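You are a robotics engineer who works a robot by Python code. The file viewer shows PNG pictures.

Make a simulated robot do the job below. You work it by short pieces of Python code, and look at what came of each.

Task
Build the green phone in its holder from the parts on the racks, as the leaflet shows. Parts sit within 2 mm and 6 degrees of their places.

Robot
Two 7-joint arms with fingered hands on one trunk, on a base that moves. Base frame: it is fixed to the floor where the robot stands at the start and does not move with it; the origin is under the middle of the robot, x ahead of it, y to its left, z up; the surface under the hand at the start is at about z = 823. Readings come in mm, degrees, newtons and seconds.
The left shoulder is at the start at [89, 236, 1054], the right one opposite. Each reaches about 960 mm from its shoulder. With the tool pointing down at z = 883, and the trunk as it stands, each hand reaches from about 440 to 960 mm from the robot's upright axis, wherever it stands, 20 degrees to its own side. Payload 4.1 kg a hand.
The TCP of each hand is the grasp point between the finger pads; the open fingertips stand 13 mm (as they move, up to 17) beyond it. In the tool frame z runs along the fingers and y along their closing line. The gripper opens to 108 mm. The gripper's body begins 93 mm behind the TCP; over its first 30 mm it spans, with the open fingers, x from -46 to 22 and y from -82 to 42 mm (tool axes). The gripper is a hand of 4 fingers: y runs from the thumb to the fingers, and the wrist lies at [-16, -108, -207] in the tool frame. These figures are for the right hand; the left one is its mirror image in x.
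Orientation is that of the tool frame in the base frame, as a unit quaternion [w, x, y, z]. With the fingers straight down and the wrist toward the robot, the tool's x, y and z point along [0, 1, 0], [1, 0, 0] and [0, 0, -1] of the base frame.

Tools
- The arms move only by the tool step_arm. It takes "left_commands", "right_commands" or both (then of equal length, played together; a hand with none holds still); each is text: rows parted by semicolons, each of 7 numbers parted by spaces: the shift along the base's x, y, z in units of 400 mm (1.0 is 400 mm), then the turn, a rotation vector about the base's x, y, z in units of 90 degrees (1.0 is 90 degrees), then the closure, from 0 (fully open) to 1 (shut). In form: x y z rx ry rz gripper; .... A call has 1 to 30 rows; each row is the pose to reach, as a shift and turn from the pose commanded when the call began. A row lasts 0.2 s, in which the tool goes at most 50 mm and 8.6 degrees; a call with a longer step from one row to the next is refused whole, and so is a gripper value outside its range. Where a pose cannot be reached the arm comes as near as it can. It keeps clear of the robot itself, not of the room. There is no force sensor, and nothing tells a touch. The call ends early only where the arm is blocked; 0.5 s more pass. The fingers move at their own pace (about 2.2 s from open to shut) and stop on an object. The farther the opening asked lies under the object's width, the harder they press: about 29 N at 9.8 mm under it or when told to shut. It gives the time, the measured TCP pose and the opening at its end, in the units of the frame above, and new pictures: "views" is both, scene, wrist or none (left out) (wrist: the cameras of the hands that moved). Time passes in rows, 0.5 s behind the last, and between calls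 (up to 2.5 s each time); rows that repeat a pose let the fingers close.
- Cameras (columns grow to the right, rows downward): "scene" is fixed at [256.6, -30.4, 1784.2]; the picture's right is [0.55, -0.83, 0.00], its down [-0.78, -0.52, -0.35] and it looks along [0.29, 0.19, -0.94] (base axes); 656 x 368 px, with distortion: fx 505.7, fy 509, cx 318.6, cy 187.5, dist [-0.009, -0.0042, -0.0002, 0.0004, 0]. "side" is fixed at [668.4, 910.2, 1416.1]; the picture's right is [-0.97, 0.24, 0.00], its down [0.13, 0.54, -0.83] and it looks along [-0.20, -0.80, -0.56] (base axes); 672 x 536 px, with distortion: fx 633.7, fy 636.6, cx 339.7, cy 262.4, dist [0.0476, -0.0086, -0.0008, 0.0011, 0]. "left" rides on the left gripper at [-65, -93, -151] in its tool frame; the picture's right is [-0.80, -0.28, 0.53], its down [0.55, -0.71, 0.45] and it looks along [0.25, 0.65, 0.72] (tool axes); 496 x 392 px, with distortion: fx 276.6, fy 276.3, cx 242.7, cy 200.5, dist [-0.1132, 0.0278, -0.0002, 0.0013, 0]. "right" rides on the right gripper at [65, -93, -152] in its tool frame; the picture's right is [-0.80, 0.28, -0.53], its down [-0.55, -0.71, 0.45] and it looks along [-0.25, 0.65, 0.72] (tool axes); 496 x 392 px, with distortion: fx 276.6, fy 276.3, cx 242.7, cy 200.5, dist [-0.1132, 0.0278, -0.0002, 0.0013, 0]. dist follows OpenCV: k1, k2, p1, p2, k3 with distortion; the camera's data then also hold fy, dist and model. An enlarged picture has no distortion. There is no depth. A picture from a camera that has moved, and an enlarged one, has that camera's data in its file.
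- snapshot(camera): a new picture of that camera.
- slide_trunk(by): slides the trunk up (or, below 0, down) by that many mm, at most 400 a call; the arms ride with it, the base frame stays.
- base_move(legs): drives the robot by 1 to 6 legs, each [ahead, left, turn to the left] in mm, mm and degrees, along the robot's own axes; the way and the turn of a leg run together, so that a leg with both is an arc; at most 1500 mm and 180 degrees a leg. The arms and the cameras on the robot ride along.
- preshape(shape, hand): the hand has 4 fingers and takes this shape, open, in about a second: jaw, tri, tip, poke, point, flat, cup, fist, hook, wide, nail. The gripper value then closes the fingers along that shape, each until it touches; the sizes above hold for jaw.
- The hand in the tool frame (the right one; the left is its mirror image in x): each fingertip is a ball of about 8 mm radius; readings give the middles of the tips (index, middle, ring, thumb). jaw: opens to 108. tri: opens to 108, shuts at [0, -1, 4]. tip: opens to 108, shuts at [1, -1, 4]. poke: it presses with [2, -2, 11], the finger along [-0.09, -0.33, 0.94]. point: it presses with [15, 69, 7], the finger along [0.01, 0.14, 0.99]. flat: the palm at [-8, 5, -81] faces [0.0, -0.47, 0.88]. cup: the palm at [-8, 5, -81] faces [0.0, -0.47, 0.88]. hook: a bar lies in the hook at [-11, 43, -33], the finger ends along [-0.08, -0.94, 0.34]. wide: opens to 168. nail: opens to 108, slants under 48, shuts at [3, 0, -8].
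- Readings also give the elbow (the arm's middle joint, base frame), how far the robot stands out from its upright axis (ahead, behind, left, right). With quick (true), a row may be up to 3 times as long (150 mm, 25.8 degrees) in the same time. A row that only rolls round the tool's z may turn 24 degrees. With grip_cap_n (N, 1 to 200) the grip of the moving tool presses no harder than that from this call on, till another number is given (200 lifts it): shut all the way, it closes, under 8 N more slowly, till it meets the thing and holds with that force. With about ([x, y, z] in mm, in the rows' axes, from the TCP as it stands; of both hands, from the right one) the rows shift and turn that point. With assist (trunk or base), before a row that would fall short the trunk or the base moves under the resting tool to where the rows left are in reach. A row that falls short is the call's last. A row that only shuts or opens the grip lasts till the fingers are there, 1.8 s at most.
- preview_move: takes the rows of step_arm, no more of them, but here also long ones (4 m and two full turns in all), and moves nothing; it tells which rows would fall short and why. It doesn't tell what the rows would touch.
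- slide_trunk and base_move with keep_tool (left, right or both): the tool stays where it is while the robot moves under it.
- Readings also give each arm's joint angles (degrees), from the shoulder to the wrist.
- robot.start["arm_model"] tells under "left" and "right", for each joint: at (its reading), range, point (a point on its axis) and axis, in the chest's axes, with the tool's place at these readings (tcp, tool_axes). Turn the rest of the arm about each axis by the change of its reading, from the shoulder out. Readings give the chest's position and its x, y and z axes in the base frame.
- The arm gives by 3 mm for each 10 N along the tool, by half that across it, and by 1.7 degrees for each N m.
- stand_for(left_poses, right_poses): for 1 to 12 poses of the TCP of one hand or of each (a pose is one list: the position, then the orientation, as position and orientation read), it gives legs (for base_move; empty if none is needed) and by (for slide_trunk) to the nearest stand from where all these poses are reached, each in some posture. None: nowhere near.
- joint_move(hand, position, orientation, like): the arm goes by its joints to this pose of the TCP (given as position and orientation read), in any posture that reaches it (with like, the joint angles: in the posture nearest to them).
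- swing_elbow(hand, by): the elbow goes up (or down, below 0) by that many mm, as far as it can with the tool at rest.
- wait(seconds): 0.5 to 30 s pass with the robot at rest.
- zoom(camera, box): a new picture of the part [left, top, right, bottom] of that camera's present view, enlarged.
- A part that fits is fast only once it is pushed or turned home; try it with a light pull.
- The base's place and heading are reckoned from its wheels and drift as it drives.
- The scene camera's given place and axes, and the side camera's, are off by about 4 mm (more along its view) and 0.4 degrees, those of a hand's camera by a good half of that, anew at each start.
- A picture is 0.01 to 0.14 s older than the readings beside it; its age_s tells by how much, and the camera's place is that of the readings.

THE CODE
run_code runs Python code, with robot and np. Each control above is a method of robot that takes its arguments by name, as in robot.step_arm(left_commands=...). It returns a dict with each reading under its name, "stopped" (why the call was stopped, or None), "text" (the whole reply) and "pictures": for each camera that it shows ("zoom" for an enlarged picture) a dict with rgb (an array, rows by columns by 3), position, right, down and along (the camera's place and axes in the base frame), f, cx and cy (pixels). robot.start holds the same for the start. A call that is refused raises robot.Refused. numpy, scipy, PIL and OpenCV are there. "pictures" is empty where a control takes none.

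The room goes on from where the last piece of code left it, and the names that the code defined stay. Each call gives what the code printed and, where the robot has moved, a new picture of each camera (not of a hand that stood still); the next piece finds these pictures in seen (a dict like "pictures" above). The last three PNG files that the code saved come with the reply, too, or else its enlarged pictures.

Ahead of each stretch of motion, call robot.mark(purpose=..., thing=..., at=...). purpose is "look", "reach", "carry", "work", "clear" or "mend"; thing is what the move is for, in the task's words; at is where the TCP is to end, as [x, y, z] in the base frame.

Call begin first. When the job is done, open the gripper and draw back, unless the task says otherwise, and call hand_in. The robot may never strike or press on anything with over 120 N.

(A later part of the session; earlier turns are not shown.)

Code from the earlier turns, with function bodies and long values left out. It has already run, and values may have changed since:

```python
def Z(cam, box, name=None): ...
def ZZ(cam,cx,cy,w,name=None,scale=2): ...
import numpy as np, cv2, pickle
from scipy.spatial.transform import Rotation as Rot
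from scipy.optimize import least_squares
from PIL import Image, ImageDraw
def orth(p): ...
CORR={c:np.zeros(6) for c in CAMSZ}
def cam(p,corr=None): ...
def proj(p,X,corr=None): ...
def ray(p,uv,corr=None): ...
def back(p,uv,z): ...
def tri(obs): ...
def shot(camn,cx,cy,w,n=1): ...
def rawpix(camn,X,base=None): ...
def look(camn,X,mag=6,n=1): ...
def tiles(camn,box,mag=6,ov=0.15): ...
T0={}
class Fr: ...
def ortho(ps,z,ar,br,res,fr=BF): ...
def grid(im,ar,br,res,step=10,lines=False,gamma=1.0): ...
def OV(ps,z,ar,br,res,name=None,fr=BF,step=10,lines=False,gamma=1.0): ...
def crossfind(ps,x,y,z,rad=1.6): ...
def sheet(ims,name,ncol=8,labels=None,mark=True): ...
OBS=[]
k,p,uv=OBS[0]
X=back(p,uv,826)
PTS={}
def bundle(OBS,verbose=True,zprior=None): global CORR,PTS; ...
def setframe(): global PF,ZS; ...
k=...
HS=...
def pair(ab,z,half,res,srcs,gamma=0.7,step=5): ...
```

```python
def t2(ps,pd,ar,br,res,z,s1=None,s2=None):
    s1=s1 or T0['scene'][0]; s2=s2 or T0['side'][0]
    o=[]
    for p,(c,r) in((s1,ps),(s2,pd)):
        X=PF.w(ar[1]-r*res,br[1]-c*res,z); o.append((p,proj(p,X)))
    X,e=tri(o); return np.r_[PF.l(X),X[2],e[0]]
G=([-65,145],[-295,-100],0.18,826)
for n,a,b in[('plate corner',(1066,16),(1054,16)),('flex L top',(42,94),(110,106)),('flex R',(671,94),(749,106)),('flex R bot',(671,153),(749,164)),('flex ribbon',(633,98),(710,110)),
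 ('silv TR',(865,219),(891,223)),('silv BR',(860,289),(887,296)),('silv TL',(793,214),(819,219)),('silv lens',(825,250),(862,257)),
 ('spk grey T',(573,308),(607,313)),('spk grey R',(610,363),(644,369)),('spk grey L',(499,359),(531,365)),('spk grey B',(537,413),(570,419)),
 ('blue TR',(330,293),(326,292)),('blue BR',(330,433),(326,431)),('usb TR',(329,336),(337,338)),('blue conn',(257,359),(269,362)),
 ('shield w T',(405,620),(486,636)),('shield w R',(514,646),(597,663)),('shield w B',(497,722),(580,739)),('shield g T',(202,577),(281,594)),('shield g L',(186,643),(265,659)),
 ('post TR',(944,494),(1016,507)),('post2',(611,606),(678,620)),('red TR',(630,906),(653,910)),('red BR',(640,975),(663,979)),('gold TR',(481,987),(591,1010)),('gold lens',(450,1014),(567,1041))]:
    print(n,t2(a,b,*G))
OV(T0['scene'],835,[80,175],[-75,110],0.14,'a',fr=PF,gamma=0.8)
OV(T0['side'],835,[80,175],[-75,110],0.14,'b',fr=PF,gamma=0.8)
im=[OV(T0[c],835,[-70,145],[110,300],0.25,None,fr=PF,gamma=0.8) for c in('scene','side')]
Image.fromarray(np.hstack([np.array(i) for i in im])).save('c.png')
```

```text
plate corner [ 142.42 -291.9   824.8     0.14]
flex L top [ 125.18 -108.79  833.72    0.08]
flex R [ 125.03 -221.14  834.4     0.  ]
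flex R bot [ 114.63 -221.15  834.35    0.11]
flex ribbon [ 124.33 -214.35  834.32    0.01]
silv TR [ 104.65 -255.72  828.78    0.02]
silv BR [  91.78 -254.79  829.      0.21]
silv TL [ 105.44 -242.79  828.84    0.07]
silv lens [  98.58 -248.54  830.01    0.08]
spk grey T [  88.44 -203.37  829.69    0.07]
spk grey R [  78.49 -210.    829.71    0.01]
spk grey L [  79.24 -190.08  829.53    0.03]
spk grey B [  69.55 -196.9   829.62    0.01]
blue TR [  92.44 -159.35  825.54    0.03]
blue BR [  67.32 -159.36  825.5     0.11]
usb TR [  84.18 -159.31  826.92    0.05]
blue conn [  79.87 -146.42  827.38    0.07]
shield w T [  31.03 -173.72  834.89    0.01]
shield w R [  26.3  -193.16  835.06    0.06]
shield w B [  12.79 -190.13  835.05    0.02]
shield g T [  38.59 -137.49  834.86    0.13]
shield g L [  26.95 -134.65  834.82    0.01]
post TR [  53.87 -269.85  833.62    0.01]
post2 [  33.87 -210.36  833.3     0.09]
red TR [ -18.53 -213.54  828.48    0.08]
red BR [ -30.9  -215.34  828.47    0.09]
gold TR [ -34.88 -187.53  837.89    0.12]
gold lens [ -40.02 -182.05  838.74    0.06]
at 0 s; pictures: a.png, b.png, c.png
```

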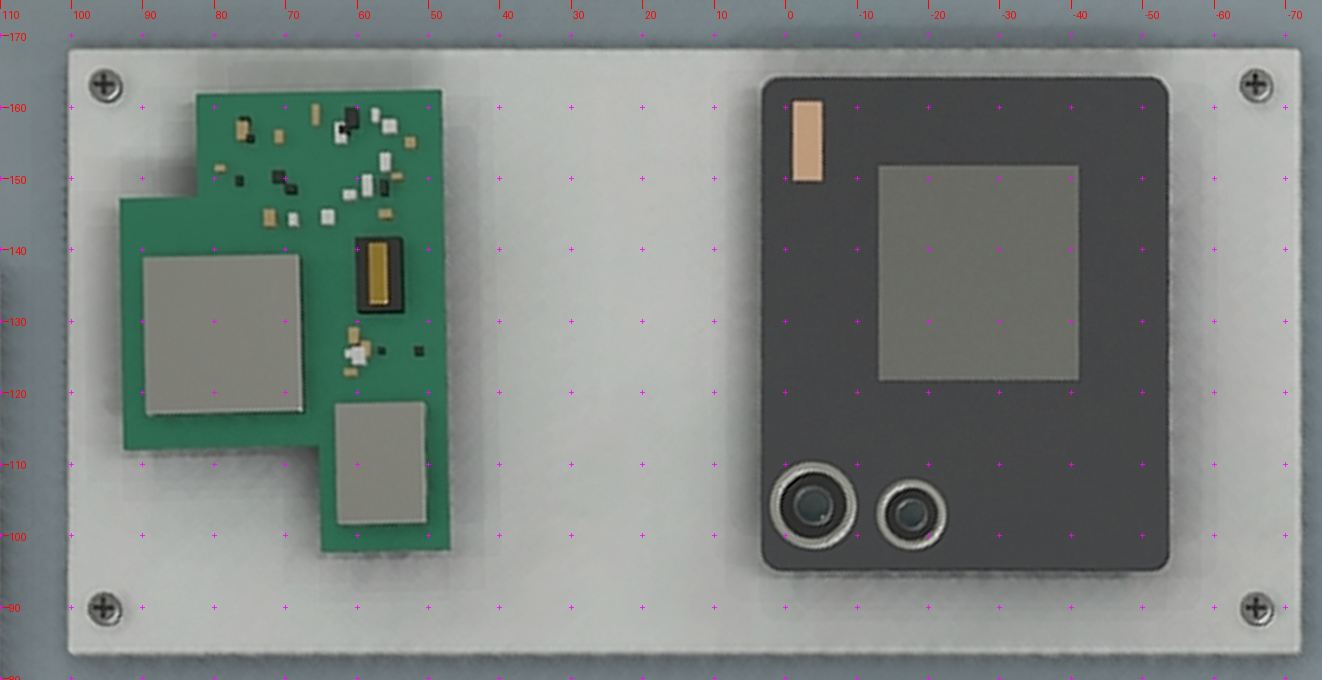

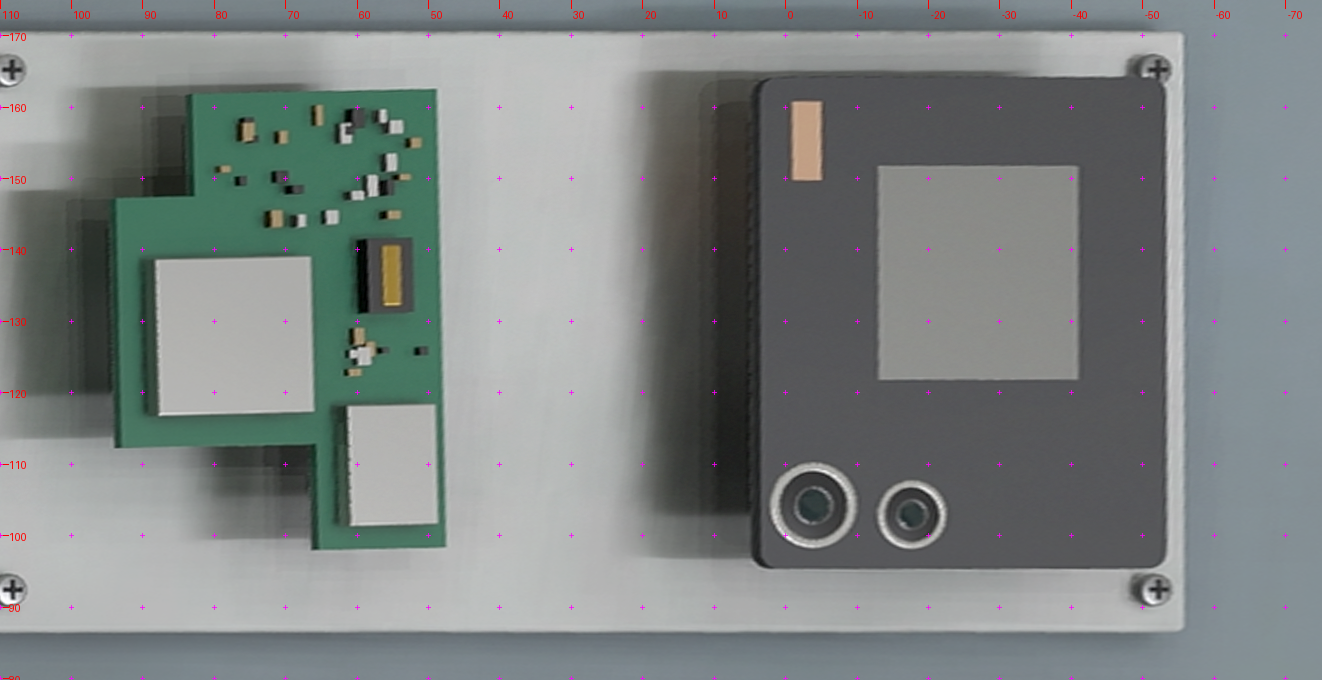

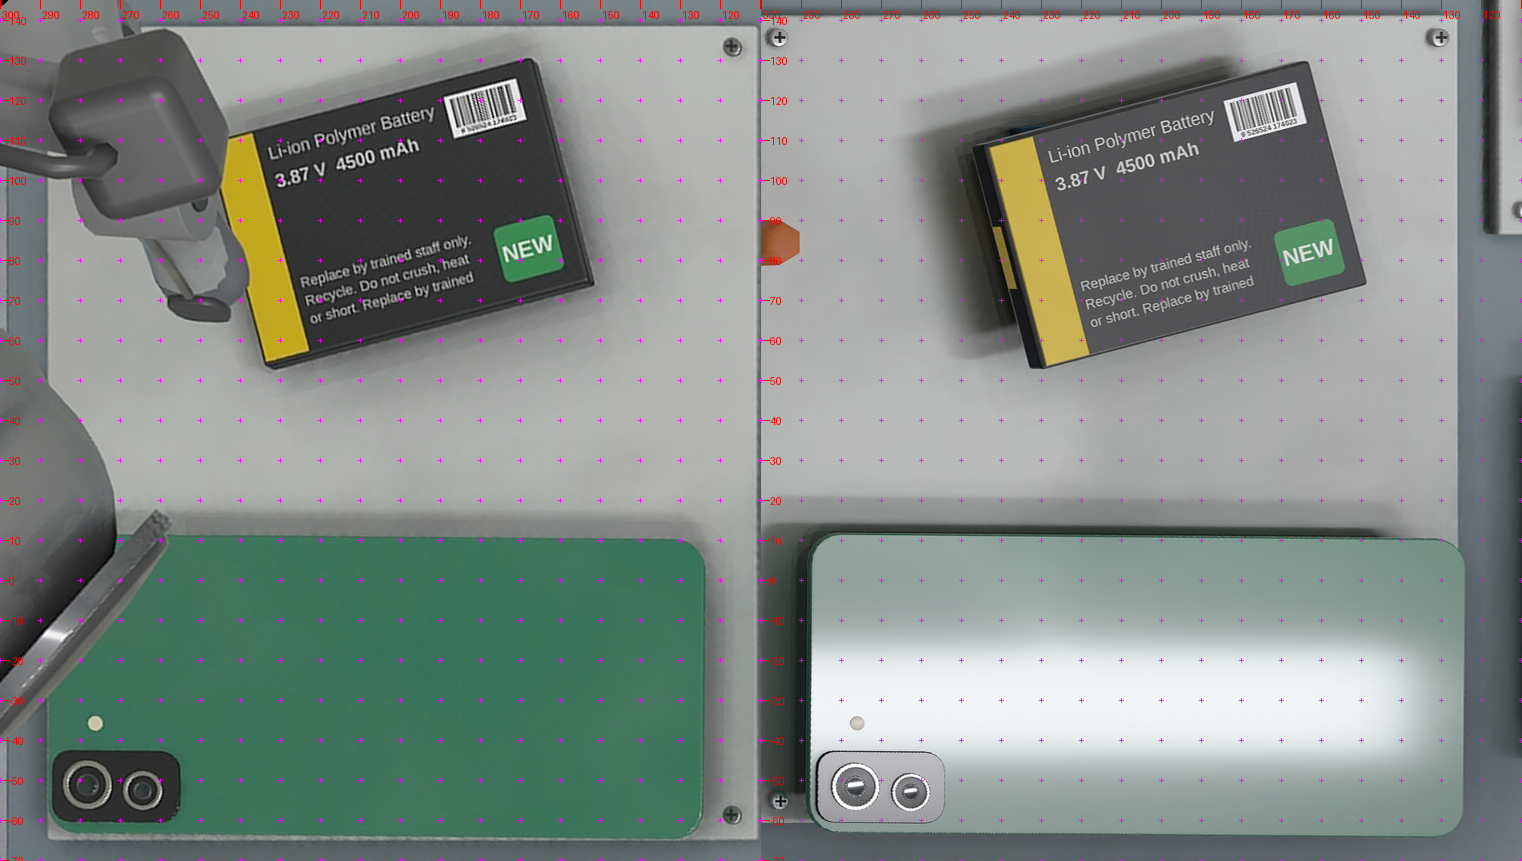

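```python
robot.mark(purpose='reach',thing='main board',at=[float(v) for v in PF.w(130,70,840)])
r=robot.preshape(shape='nail',hand='left'); print(r['text'])
ST=r
def tool(r,h):
    q=r[h+'_orientation']; return np.array(r[h+'_position'],float),Rot.from_quat([q[1],q[2],q[3],q[0]]).as_matrix()
def tipsW(r,h):
    P,R=tool(r,h); return P+np.array(r[h+'_fingertips'])@R.T
def sv(p,name,scale=1.5,gamma=1.0,pts=None):
    a=p['rgb'] if isinstance(p,dict) else p
    if gamma!=1: a=(255*(a/255.)**gamma).astype(np.uint8)
    im=Image.fromarray(a); im=im.resize((int(im.width*scale),int(im.height*scale)),Image.LANCZOS)
    if pts is not None:
        d=ImageDraw.Draw(im)
        for X in pts:
            u,v=(proj(p,X)+.5)*scale-.5; d.ellipse([u-2,v-2,u+2,v+2],fill=(255,0,0))
    if name: im.save(name+'.png')
    return np.array(im)
tw=tipsW(r,'left');print(tw)
p1=look('side',tw[0]+[0,0,10]);p2=look('side',tw[3]+[0,0,10]);p3=look('left',tw[0],mag=4)
sv(p1,'a',1.5,0.6,tw);sv(p2,'b',1.5,0.6,tw);sv(p3,'c',2,0.6,tw)
```

```text
clock: 0.9
left_position: [595.1, 317.3, 1069.2]
left_orientation: [0.0, 0.707, 0.707, -0.001]
left_opening: 103.7
left_shape: nail
left_fingertips: [[-0.6, 59.9, 3.7], [9.8, -3.9, -46.0], [26.4, -8.0, -57.5], [7.1, -60.7, 2.3]]
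left_joint angles: [62.3, 68.0, -19.2, 121.8, 73.6, -106.3, 54.9]
left_elbow: [323.3, 539.3, 1054.5]
right_position: [683.6, -131.5, 1112.6]
right_orientation: [0.0, 0.707, 0.707, -0.001]
right_opening: 107.8
right_shape: jaw
right_fingertips: [[9.3, 61.4, 4.5], [-10.2, 61.7, 4.8], [-27.4, 61.7, 0.0], [-6.6, -60.9, 2.0]]
right_joint angles: [99.2, 53.8, -56.3, 79.7, -104.5, 92.0, -134.3]
right_elbow: [409.0, -408.7, 1196.6]
trunk travel left (down, up): [-550.0, 390.0]
robot x, y, heading: [-1.8, 1.2, 0.1]
stands out: [765.0, 289.0, 623.0, 488.0]
chest position: [4.2, 1.0, 1041.9]
chest axes: [[1.0, 0.0, -0.0043], [0.0, 1.0, -0.0007], [0.0043, 0.0007, 1.0]]
[[ 654.99  316.69 1065.42]
 [ 591.27  327.17 1115.19]
 [ 587.18  343.78 1126.67]
 [ 534.4   324.4  1066.98]]
at 1 s; pictures: scene, left, side, a.png, b.png, c.png
```

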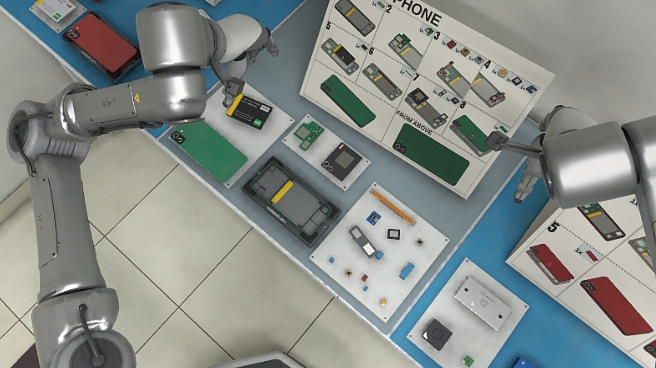

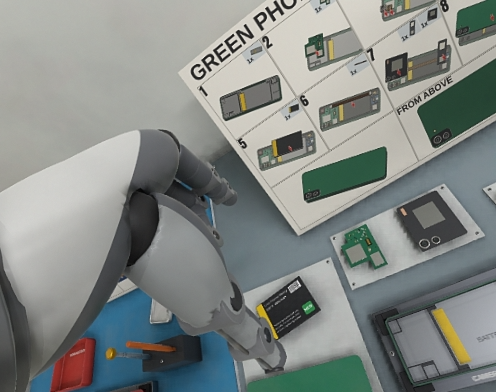

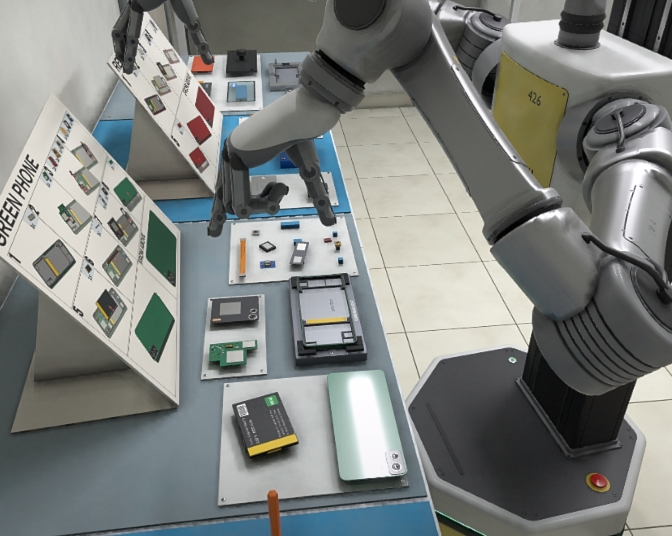

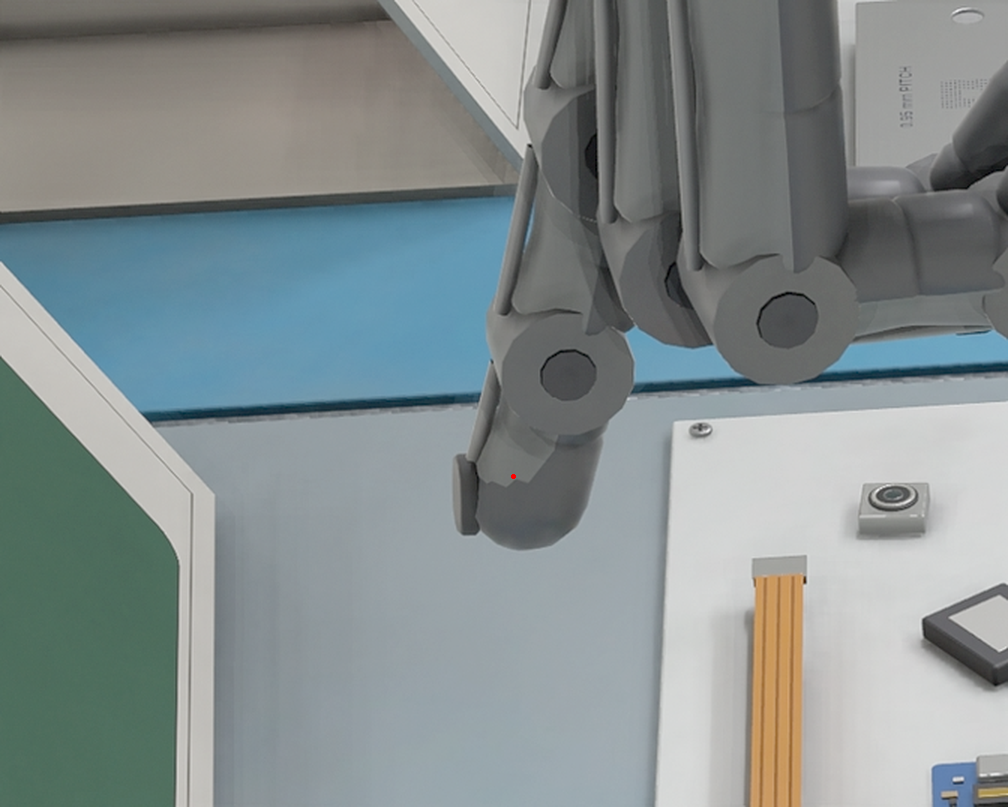

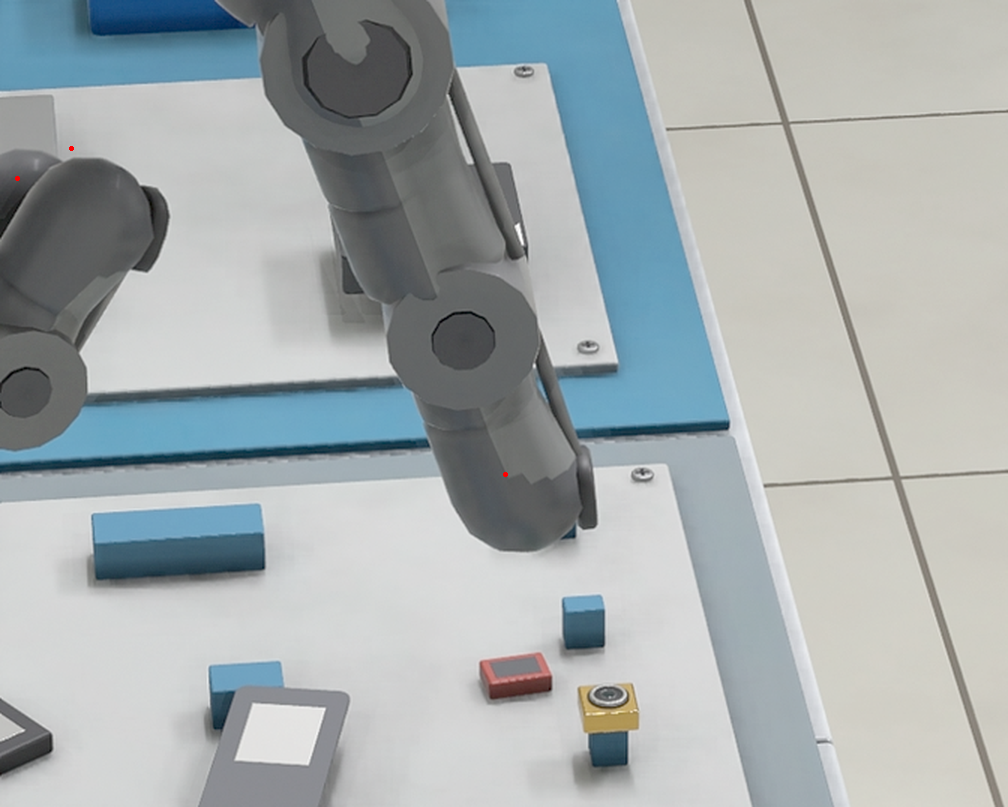

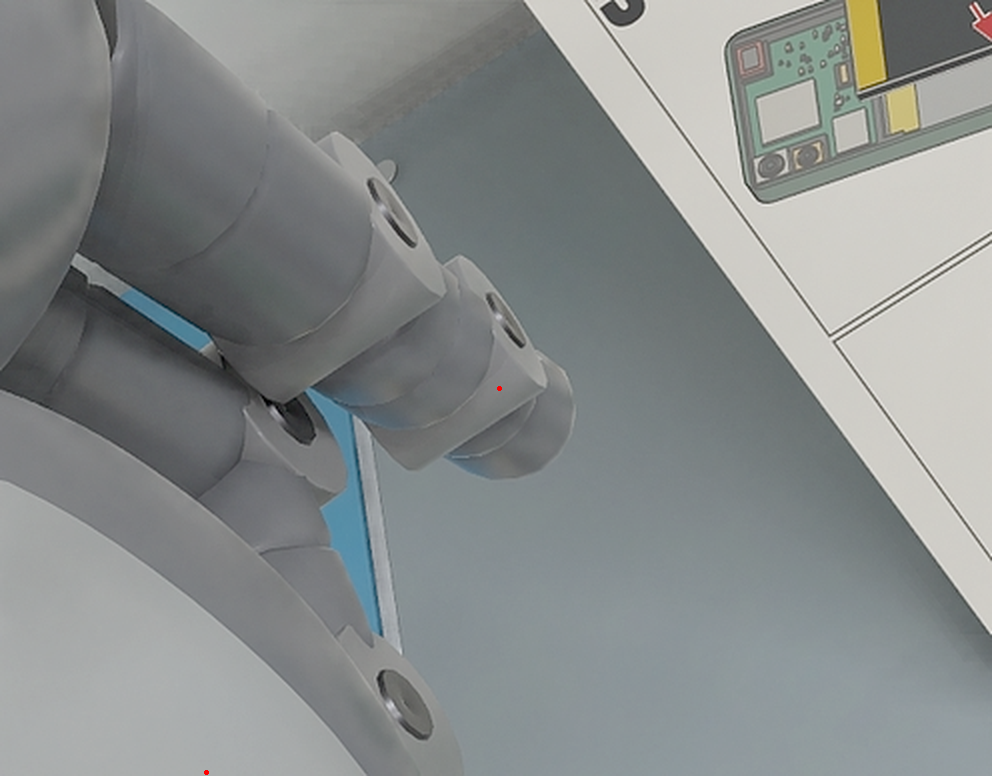

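```python
def rawp(camn,base=None):
    q=dict(base if base is not None else robot.start['pictures'][camn]); q['cam']=camn; return q
def und(q,uv):
    K=np.array([[q['f'],0,q['cx']],[0,q['fy'],q['cy']],[0,0,1]]); x=cv2.undistortPoints(np.array([[uv]],float),K,np.array(q['dist']))[0,0]
    return (x[0]*q['f']+q['cx'],x[1]*q['f']+q['cy'])
qs,qd=rawp('scene'),rawp('side')
for a,b in[((299,93),(179,405)),((467,199),(180,230)),((555,73),(53,92))]:
    X,e=tri([(qs,und(qs,a)),(qd,und(qd,b))]); print(X,PF.l(X),e)
def Rdown(psi):
    t=np.radians(psi); y=np.array([np.cos(t),np.sin(t),0]); z=np.array([0,0,-1.]); return np.column_stack([np.cross(y,z),y,z])
CMD={h:[np.array(robot.start[h+'_position'],float),Rdown(0),0.0] for h in('left','right')}
LOG=[]
def plan(h,wps,v=35.,w=7.5,minrows=1,start=None):
    # wps: list of (P,R,g[,v]) ; returns list of (P,R,g), eased at the two ends
    P0,R0,g0=start or CMD[h]; segs=[]; cur=(P0,R0,g0)
    for wp in wps:
        P=np.array(wp[0],float) if wp[0] is not None else cur[0]; R=wp[1] if wp[1] is not None else cur[1]; g=wp[2] if wp[2] is not None else cur[2]
        vv=wp[3] if len(wp)>3 else v
        rv=Rot.from_matrix(R@cur[1].T).as_rotvec()
        n=max(int(np.ceil(max(np.linalg.norm(P-cur[0])/vv,np.degrees(np.linalg.norm(rv))/w)-1e-9)),minrows)
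        for i in range(1,n+1):
            s=i/n; segs.append((cur[0]+(P-cur[0])*s,Rot.from_rotvec(rv*s).as_matrix()@cur[1],cur[2]+(g-cur[2])*s))
        cur=(P,R,g)
    return segs
def rowtxt(h,rows):
    P0,R0,_=CMD[h]
    return '; '.join(' '.join('%.6f'%x for x in list((P-P0)/400)+list(np.degrees(Rot.from_matrix(R@R0.T).as_rotvec())/90)+[min(max(g,0),1)]) for P,R,g in rows)
def brief(r,h):
    P,R=tool(r,h); e=np.degrees(Rot.from_matrix(R@CMD[h][1].T).as_rotvec())
    print(h,'t',r['clock'],'stop',r['stopped'],'P',P,'PF',PF.l(P),'dP',P-CMD[h][0],'dR',e,'open',r[h+'_opening'],'g %.3f'%CMD[h][2],'tips',r[h+'_fingertips'][0],r[h+'_fingertips'][3])
def run(rows,**kw):
    global ST
    n=max(len(v) for v in rows.values())
    rows={h:v+[v[-1]]*(n-len(v)) for h,v in rows.items()}
    for i in range(0,n,30):
        args={h+'_commands':rowtxt(h,v[i:i+30]) for h,v in rows.items()}
        r=robot.step_arm(**args,**kw); ST=r
        for h,v in rows.items(): CMD[h]=list(v[i:i+30][-1])
        LOG.append({k:v for k,v in r.items() if k!='pictures'})
        if r['stopped']: print('STOPPED',r['text']); break
    for h in rows: brief(r,h)
    return r
def go(h,wps,v=35.,hold=0,**kw):
    rows=plan(h,wps,v); rows+=[rows[-1]]*hold
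    return run({h:rows},**kw)
def prev(h,wps):
    r=robot.preview_move(**{h+'_commands':rowtxt(h,plan(h,wps,v=150,w=25))}); print(r['text'][:900])
A0=PF.ang
prev('left',[(PF.w(128,76,880),Rdown(A0),0.7),(PF.w(128,76,835),None,None),(PF.w(0,62,870),None,None),(PF.w(0,62,838),None,None),(PF.w(-28,62,838),None,None)])
prev('left',[(PF.w(128,76,880),Rdown(A0-90),0.7),(PF.w(128,76,835),None,None),(PF.w(0,62,870),None,None),(PF.w(0,62,838),None,None),(PF.w(-28,62,838),None,None)])
```

```text
[723.88 324.59 829.18] [195.8 150.5] [0.7706216970606244, 0.7706216970608601]
[706.11 -95.78 829.97] [ 231.39 -268.74] [0.507231301410505, 0.5072313014104918]
[ 854.96  -99.31 1088.36] [ 379.48 -253.4 ] [2.1924067742892186, 2.1924067742894127]
left hand would fall short: row 6 (row 6: joint 4, 6 at its end (1 is at the shoulder); short by 18.0 mm and 0.0 degrees; another posture of the arm reaches the last pose; with assist the robot looks for a place from which the rows are in reach)
left fingertips at the last pose, as now bent (base frame): [[549.0, 256.0, 835.0], [487.0, 275.0, 885.0], [485.0, 292.0, 896.0], [430.0, 279.0, 837.0]]
every row is in reach
left fingertips at the last pose, as now bent (base frame): [[481.0, 205.0, 835.0], [500.0, 267.0, 885.0], [518.0, 269.0, 896.0], [505.0, 324.0, 837.0]]
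at 1 s; pictures: scene, side
```

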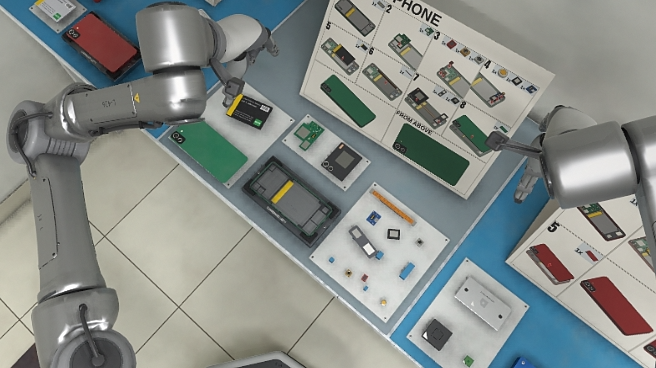

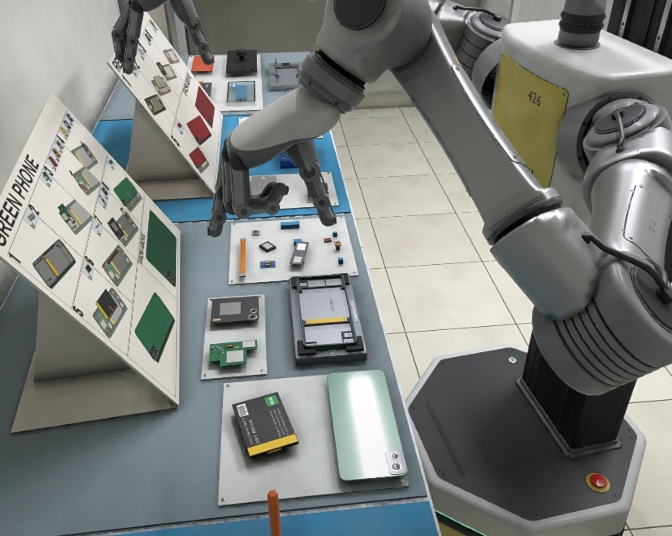

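```python
AM=robot.start['arm_model']
def fk(h,q,chest=None):
    m=AM[h]; R=np.eye(3);t=np.zeros(3); pts=[]
    for i in range(7):
        ax=np.array(m['axis'][i]);ax=ax/np.linalg.norm(ax);pt=np.array(m['point'][i]); pts.append(R@pt+t)
        Ri=Rot.from_rotvec(ax*np.radians(q[i]-m['at'][i])).as_matrix()
        t=R@(pt-Ri@pt)+t; R=R@Ri
    C=np.array(robot.start['chest position'] if chest is None else chest); A=np.array(robot.start['chest axes']).T
    return C+A@(R@np.array(m['tcp'])+t), A@R@np.array(m['tool_axes']).T, [C+A@p for p in pts]
def ik(h,P,R,q0,dz=0):
    m=AM[h]; lo,hi=np.array(m['range']).T; mid=(lo+hi)/2; half=(hi-lo)/2
    ch=np.array(robot.start['chest position'])+[0,0,dz]
    def f(q):
        p,r,_=fk(h,q,ch); return np.r_[(p-P),np.degrees(Rot.from_matrix(r@R.T).as_rotvec())*3,0.5*((q-mid)/half)**6,0.001*(q-q0)]
    s=least_squares(f,np.clip(q0,lo+.1,hi-.1),bounds=(lo,hi))
    return s.x,np.linalg.norm(s.fun[:6]),np.min(np.minimum(s.x-lo,hi-s.x))
for h,poses in(('left',[(130,76,0),(0,62,0),(-28,70,0),(-28,205,0),(92,198,15),(0,-13,0),(130,-25,0),(0,62,-90),(130,76,-90),(-26,70,-90),(-26,70,-45)]),('right',[(-40,-182,0),(-40,-266,0),(100,-248,0),(120,-165,0),(-26,70,0),(26,72,0),(-20,-68,0),(-40,-182,90),(-26,70,90),(0,-68,90),(0,-68,45),(-26,70,45),(25,-165,77),(25,-165,-13),(0,-68,-90)])):
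    for a,b,y in poses:
        out=[]
        for dz in(0,80,160,240):
            q,e,mg=ik(h,PF.w(a,b,838),Rdown(A0+y),np.array(robot.start[h+'_joint angles']),dz); out.append('%5.1f/%4.0f'%(e,mg))
        print(h,a,b,y,out,q.round(0))
```

```text
left 130 76 0 ['  0.0/  23', '  0.0/  27', '  0.0/  33', '  0.0/  42'] [ 28.  46. -47. 102.  24. -61.  49.]
left 0 62 0 ['  0.0/   0', '  0.0/   5', '  0.0/  12', '  0.0/  21'] [ 12.  52. -45. 123.  14. -66.  55.]
left -28 70 0 [' 10.7/   0', '  0.0/   1', '  0.0/   8', '  0.0/  18'] [  7.  53. -43. 126.  12. -66.  55.]
left -28 205 0 ['  0.0/   8', '  0.0/  11', '  0.0/  17', '  0.0/  26'] [ -2.  60. -25. 118.  29. -53.  37.]
left 92 198 15 ['  0.0/  23', '  0.0/  26', '  0.0/  33', '  0.0/  41'] [ 19.  53. -38. 103.  24. -60.  55.]
left 0 -13 0 ['  2.1/   0', '  0.0/   3', '  0.0/  10', '  0.0/  20'] [ 18.  46. -55. 124.   8. -74.  63.]
left 130 -25 0 ['  0.0/  21', '  0.0/  24', '  0.0/  31', '  0.0/  40'] [ 34.  39. -57. 104.  18. -67.  61.]
left 0 62 -90 ['  0.0/  26', '  0.0/  28', '  0.0/  32', '  0.0/  39'] [ 28.  55. -39. 105.  92. -70. -61.]
left 130 76 -90 ['  0.0/  33', '  0.0/  36', '  0.0/  38', '  0.0/  40'] [ 45.  44. -44.  73.  97. -75. -74.]
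left -26 70 -90 ['  0.0/  22', '  0.0/  24', '  0.0/  28', '  0.0/  35'] [ 24.  58. -38. 109.  91. -69. -61.]
left -26 70 -45 ['  0.0/   7', '  0.0/   9', '  0.0/  14', '  0.0/  22'] [ 11.  59. -36. 122.  55. -51.  -5.]
right -40 -182 0 ['  0.0/  23', '  0.0/  25', '  0.0/  30', '  0.0/  29'] [  91.   12. -113.  107. -135.   77.  -41.]
right -40 -266 0 ['  0.0/  12', '  0.0/  13', '  0.0/  18', '  0.0/  21'] [  88.   23. -116.  119. -143.   79.  -39.]
right 100 -248 0 ['  0.0/  34', '  0.0/  36', '  0.0/  32', '  0.0/  26'] [  85.   30. -109.   97. -138.   64.  -64.]
right 120 -165 0 ['  0.0/  42', '  0.0/  45', '  0.0/  38', '  0.0/  33'] [  87.   19. -108.   83. -131.   61.  -69.]
right -26 70 0 ['  0.0/  21', '  0.0/  17', '  0.0/  12', '  0.0/   8'] [  84.  -15.  -94.   57. -131.   77.  -73.]
right 26 72 0 ['  0.0/  22', '  0.0/  18', '  0.0/  14', '  0.0/   9'] [  84.  -14.  -94.   48. -130.   71.  -80.]
right -20 -68 0 ['  0.0/  38', '  0.0/  34', '  0.0/  29', '  0.0/  25'] [  91.    2. -107.   87. -128.   74.  -54.]
right -40 -182 90 [' 13.4/   0', '  5.7/   0', '  0.0/  24', '  0.0/  27'] [  92.   28. -120.  101. -131.    8. -137.]
right -26 70 90 [' 16.6/   0', ' 15.1/   0', ' 15.4/   0', ' 18.0/   0'] [  88.    0. -110.   65.  -90.   16. -172.]
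right 0 -68 90 [' 19.3/   0', ' 15.4/   0', ' 12.5/   0', ' 11.7/   0'] [  92.   16. -121.   82.  -90.    5. -172.]
right 0 -68 45 ['  0.0/  40', '  0.0/  40', '  0.0/  31', '  0.0/  22'] [  83.   17. -100.   93. -142.   50.  -98.]
right -26 70 45 ['  0.0/  33', '  0.0/  28', '  0.0/  24', '  0.0/  19'] [  87.   -4. -100.   69. -130.   47. -103.]
right 25 -165 77 ['  1.7/   0', '  0.0/   2', '  0.0/  22', '  0.0/  27'] [  92.   27. -120.   92. -125.    9. -134.]
right 25 -165 -13 ['  0.0/  36', '  0.0/  36', '  0.0/  36', '  0.0/  36'] [  89.   13. -110.   93. -127.   77.  -46.]
right 0 -68 -90 ['  0.0/  18', '  0.0/  19', '  0.0/  15', '  0.0/  10'] [  86.  -13. -108.   37.  -83.   97.  -16.]
at 1 s; pictures: none, as the robot has not moved
```

```python
robot.mark(purpose='reach',thing='main board',at=[float(v) for v in PF.w(128,74,836)])
r=robot.slide_trunk(by=160,keep_tool='both'); ST=r; print(r['text'])
for h in('left','right'): brief(r,h)
prev('left',[(PF.w(128,74,865),Rdown(A0),0.7),(PF.w(128,74,835),None,None),(PF.w(0,62,870),None,None),(PF.w(0,62,838),None,None),(PF.w(-28,62,838),None,None)])
```

```text
clock: 3.9
left_position: [594.6, 316.8, 1068.8]
left_orientation: [-0.001, 0.707, 0.707, -0.002]
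left_opening: 103.7
left_shape: nail
left_fingertips: [[-0.6, 59.9, 3.7], [10.3, -3.8, -50.1], [26.5, -8.3, -58.8], [7.1, -60.7, 2.3]]
left_joint angles: [40.9, 66.0, -23.2, 130.1, 56.4, -93.5, 56.5]
left_elbow: [276.4, 557.2, 1122.6]
right_position: [682.6, -132.6, 1110.7]
right_orientation: [0.0, 0.707, 0.707, -0.001]
right_opening: 107.8
right_shape: jaw
right_fingertips: [[9.3, 61.4, 4.5], [-10.2, 61.7, 4.8], [-27.4, 61.7, 0.0], [-6.6, -60.9, 2.0]]
right_joint angles: [85.5, 54.6, -60.3, 92.7, -113.2, 81.9, -124.1]
right_elbow: [413.5, -437.7, 1278.8]
trunk travel left (down, up): [-710.0, 230.0]
robot x, y, heading: [-1.8, 1.2, 0.1]
stands out: [765.0, 289.0, 639.0, 512.0]
chest position: [5.0, -0.7, 1203.5]
chest axes: [[1.0, 0.0, -0.0041], [0.0, 1.0, -0.0007], [0.0041, 0.0007, 1.0]]
left t 3.9 stop None P [ 594.6  316.8 1068.8] PF [ 68.54 126.41] dP [-0.2 -0.3 -0.5] dR [-0.08  0.24  0.  ] open 103.7 g 0.000 tips [-0.6, 59.9, 3.7] [7.1, -60.7, 2.3]
right t 3.9 stop None P [ 682.6 -132.6 1110.7] PF [ 212.72 -308.24] dP [-1.4 -1.4 -1.7] dR [-0.08  0.08  0.  ] open 107.8 g 0.000 tips [9.3, 61.4, 4.5] [-6.6, -60.9, 2.0]
every row is in reach
left fingertips at the last pose, as now bent (base frame): [[549.0, 256.0, 835.0], [487.0, 275.0, 889.0], [485.0, 292.0, 898.0], [430.0, 279.0, 837.0]]
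at 4 s; pictures: scene, side
```

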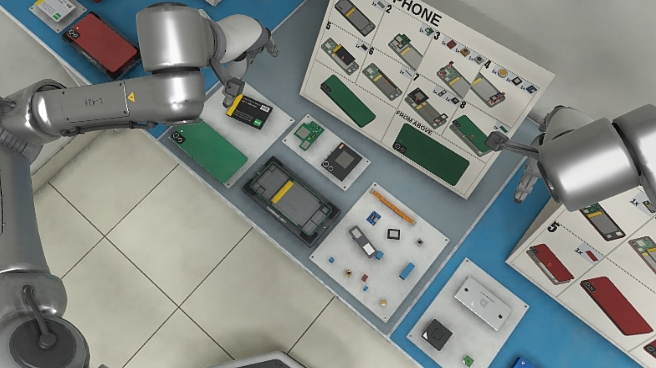

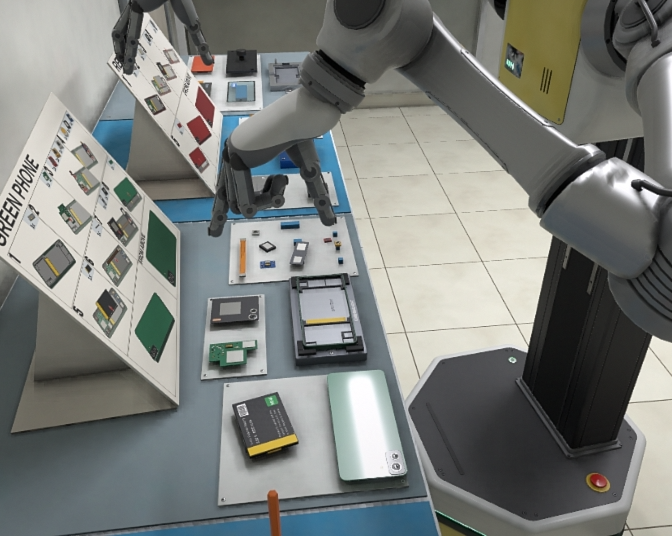

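```python
r=go('left',[(PF.w(125,78,890),Rdown(A0),0.68,32),(PF.w(128,74,862),None,0.70,14)],hold=4)
tw=tipsW(r,'left');print(tw); M=(tw[0]+tw[3])/2
p1=look('side',M,n=3);p2=look('scene',M,n=3);p3=look('left',M+[0,0,-8],mag=4,n=2)
sv(p1,'a',2,0.6,tw);sv(p2,'b',2,0.6,tw);sv(p3,'c',2,0.6,tw)
```

```text
left t 7.5 stop None P [645.9 256.4 862.8] PF [127.08  72.99] dP [-1.05 -0.89  0.8 ] dR [ 0.09  0.08 -0.02] open 31.7 g 0.700 tips [-1.0, 23.6, -7.7] [-0.5, -24.1, -9.1]
[[669.19 252.4  870.46]
 [643.1  266.97 913.82]
 [642.46 283.98 921.75]
 [621.94 258.95 871.94]]
at 7 s; pictures: scene, left, side, a.png, b.png, c.png
```

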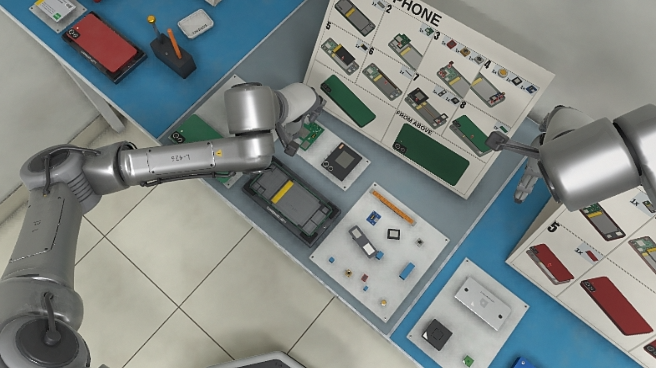

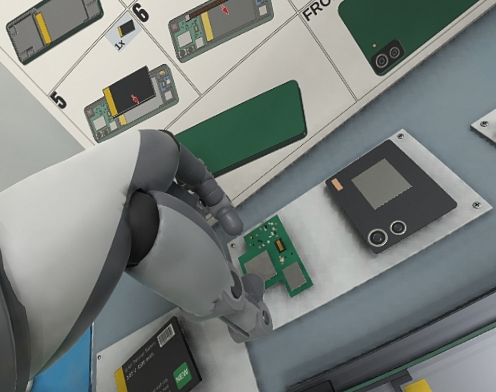

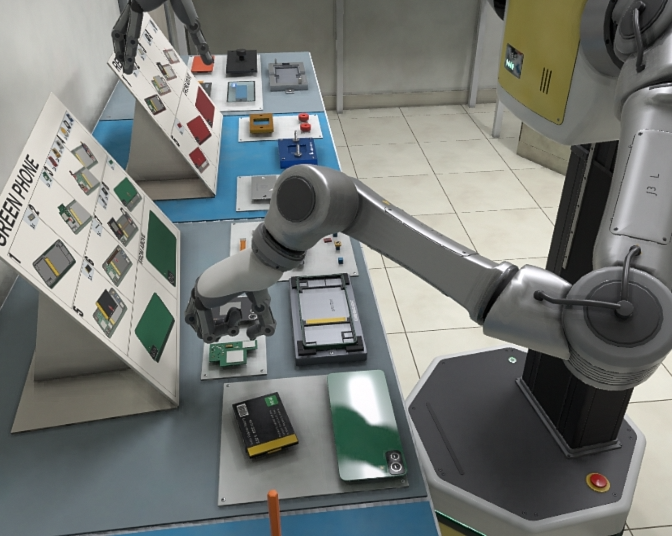

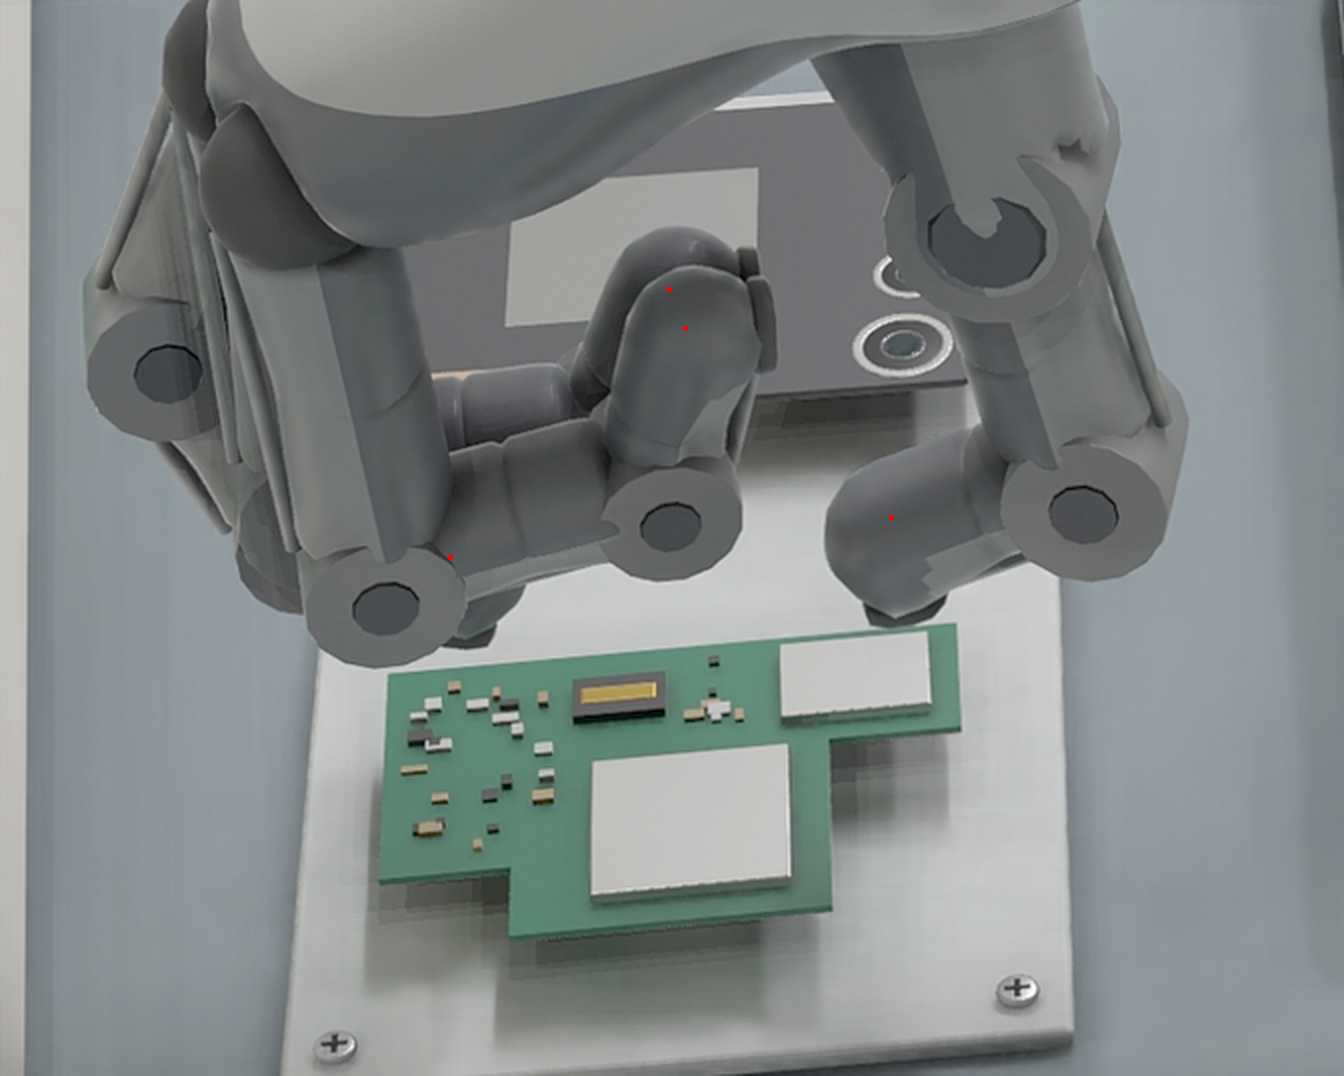

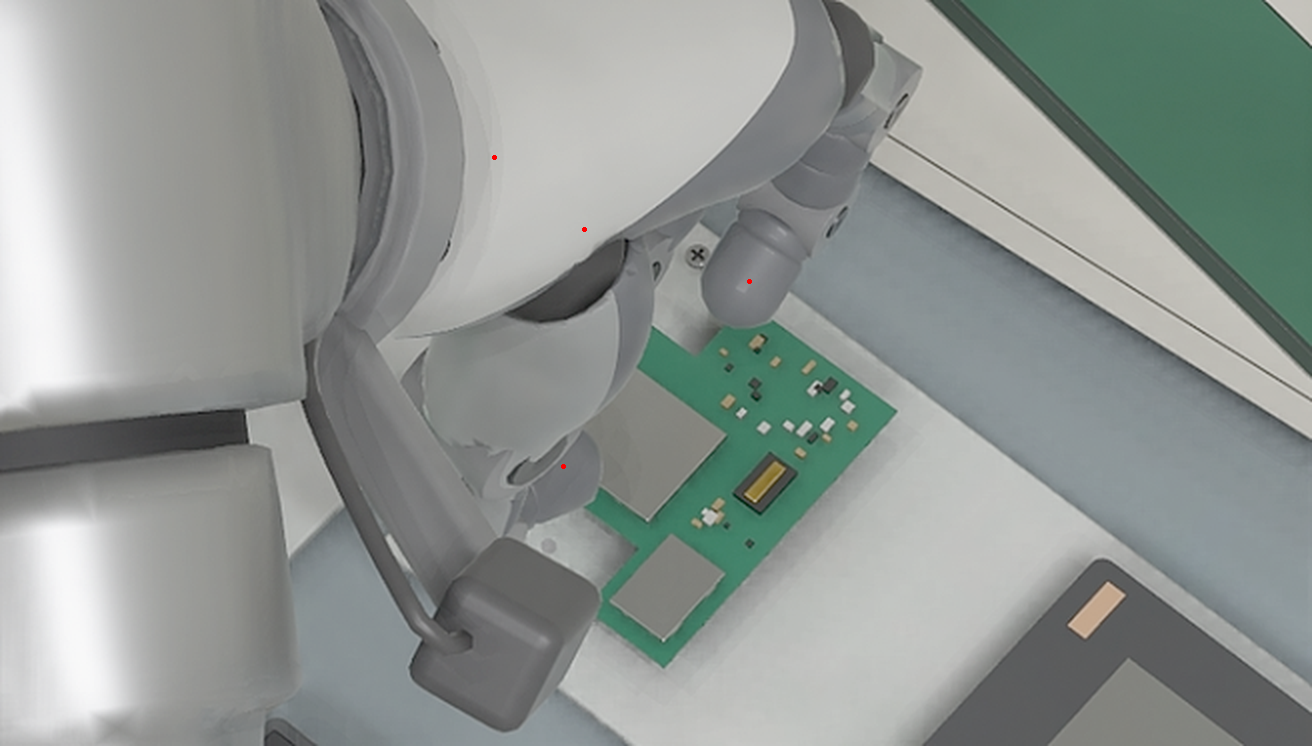

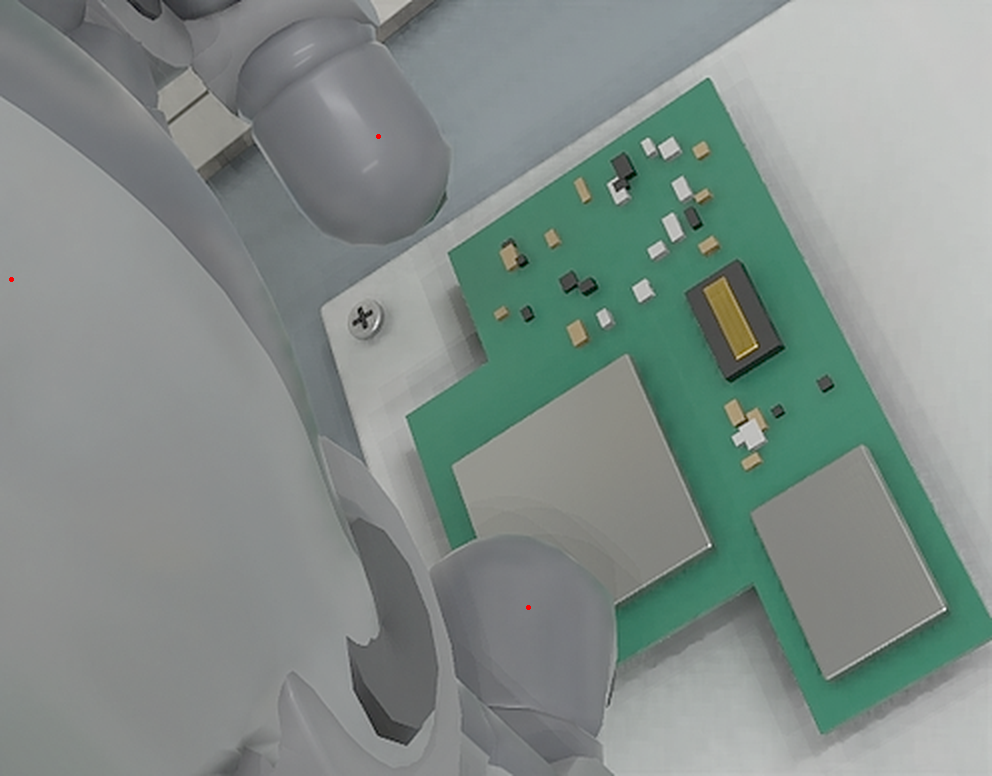

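```python
def fitball(p,uv0,angs,X,rmm=7.7,win=1.3,fixr=False):
    R,C=cam(p); s=p['f']/((np.asarray(X)-C)@R[2]); c=np.array(uv0,float); rad=rmm*s
    im=cv2.GaussianBlur(p['rgb'].astype(np.float32),(0,0),0.8)
    for it in range(3):
        E=[]
        for a in np.radians(angs):
            d=np.array([np.cos(a),np.sin(a)]); t=np.arange(-win*s,win*s,0.1)+rad
            pts=(c+t[:,None]*d).astype(np.float32)
            pr=cv2.remap(im,pts[None,:,0],pts[None,:,1],cv2.INTER_CUBIC)[0]
            gr=np.linalg.norm(pr[6:]-pr[:-6],axis=1); E.append(c+t[gr.argmax()+3]*d)
        E=np.array(E)
        so=least_squares(lambda x:np.r_[np.linalg.norm(E-x[:2],axis=1)-x[2],(x[2]-rmm*s)*(30 if fixr else 0.1)],[*c,rad],loss='soft_l1',f_scale=0.4)
        c,rad=so.x[:2],so.x[2]; win=max(win*0.7,0.7)
    return c,rad/s,E,rad
def showball(p,c,E,rad,size=330):
    k=size/(rad*3.4); M=np.array([[k,0,size/2-k*c[0]],[0,k,size/2-k*c[1]]])
    im=cv2.warpAffine(p['rgb'],M,(size,size),flags=cv2.INTER_CUBIC); im=(255*(im/255.)**0.6).astype(np.uint8)
    cv2.circle(im,(size//2,size//2),int(round(rad*k)),(0,255,255),1)
    for e in E: cv2.circle(im,tuple(int(round(v)) for v in M@[*e,1]),1,(255,0,0),-1)
    return im
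pi_=look('left',tw[0],mag=6,n=2);pt_=look('left',tw[3],mag=6,n=2)
BAL=[];ims=[]
for nm,p,X,off,angs in[('idx',pi_,tw[0],(-8,18),np.arange(-20,150,5)),('th',pt_,tw[3],(-4,17),np.arange(-130,20,5)),('th',p1,tw[3],(1,9),np.arange(125,260,5)),('idx',p2,tw[0],(-1,1),np.arange(30,200,5)),('th',p2,tw[3],(-1.5,0),np.arange(-55,50,5))]:
    c,rr,E,rad=fitball(p,proj(p,X)+off,angs,X); print(nm,p['cam'],c-proj(p,X),rr); ims.append(showball(p,c,E,rad)); BAL.append((nm,p,c))
sheet(ims,'a',3)
ims=[];NEW=[]
for k in('S3','S5','S6','S7'):
    p=look('left',PTS[k],mag=6); x,y,im=crossfind([p],*PTS[k]); ims.append(im); NEW.append((k,p,proj(p,[x,y,PTS[k][2]]))); print(k,np.array([x,y])-PTS[k][:2])
sheet(ims,'b',4)
P,R=tool(ST,'left'); print((pi_['position']-P)@R, orth(pi_)@R)
P,R=tool(robot.start,'left'); print((T0['left'][0]['position']-P)@R, orth(T0['left'][0])@R)
```

```text
idx left [-6.53 22.  ] 7.295185828999224
th left [-14.53  27.11] 8.270523030101836
th side [5.13 8.3 ] 8.537387016641949
idx scene [-3.48  2.55] 7.2020660142087145
th scene [-10.27   1.91] 9.746717072691323
S3 [-0.65  1.05]
S5 [-0.35  1.25]
S6 [-0.45  1.4 ]
S7 [-0.4  1.1]
[ -61.95  -94.3  -151.94] [[-0.8  -0.28  0.53]
 [ 0.55 -0.71  0.45]
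 [ 0.25  0.65  0.72]]
[ -63.59  -94.31 -151.16] [[-0.8  -0.28  0.53]
 [ 0.55 -0.71  0.45]
 [ 0.25  0.65  0.72]]
at 7 s; pictures: a.png, b.png
```

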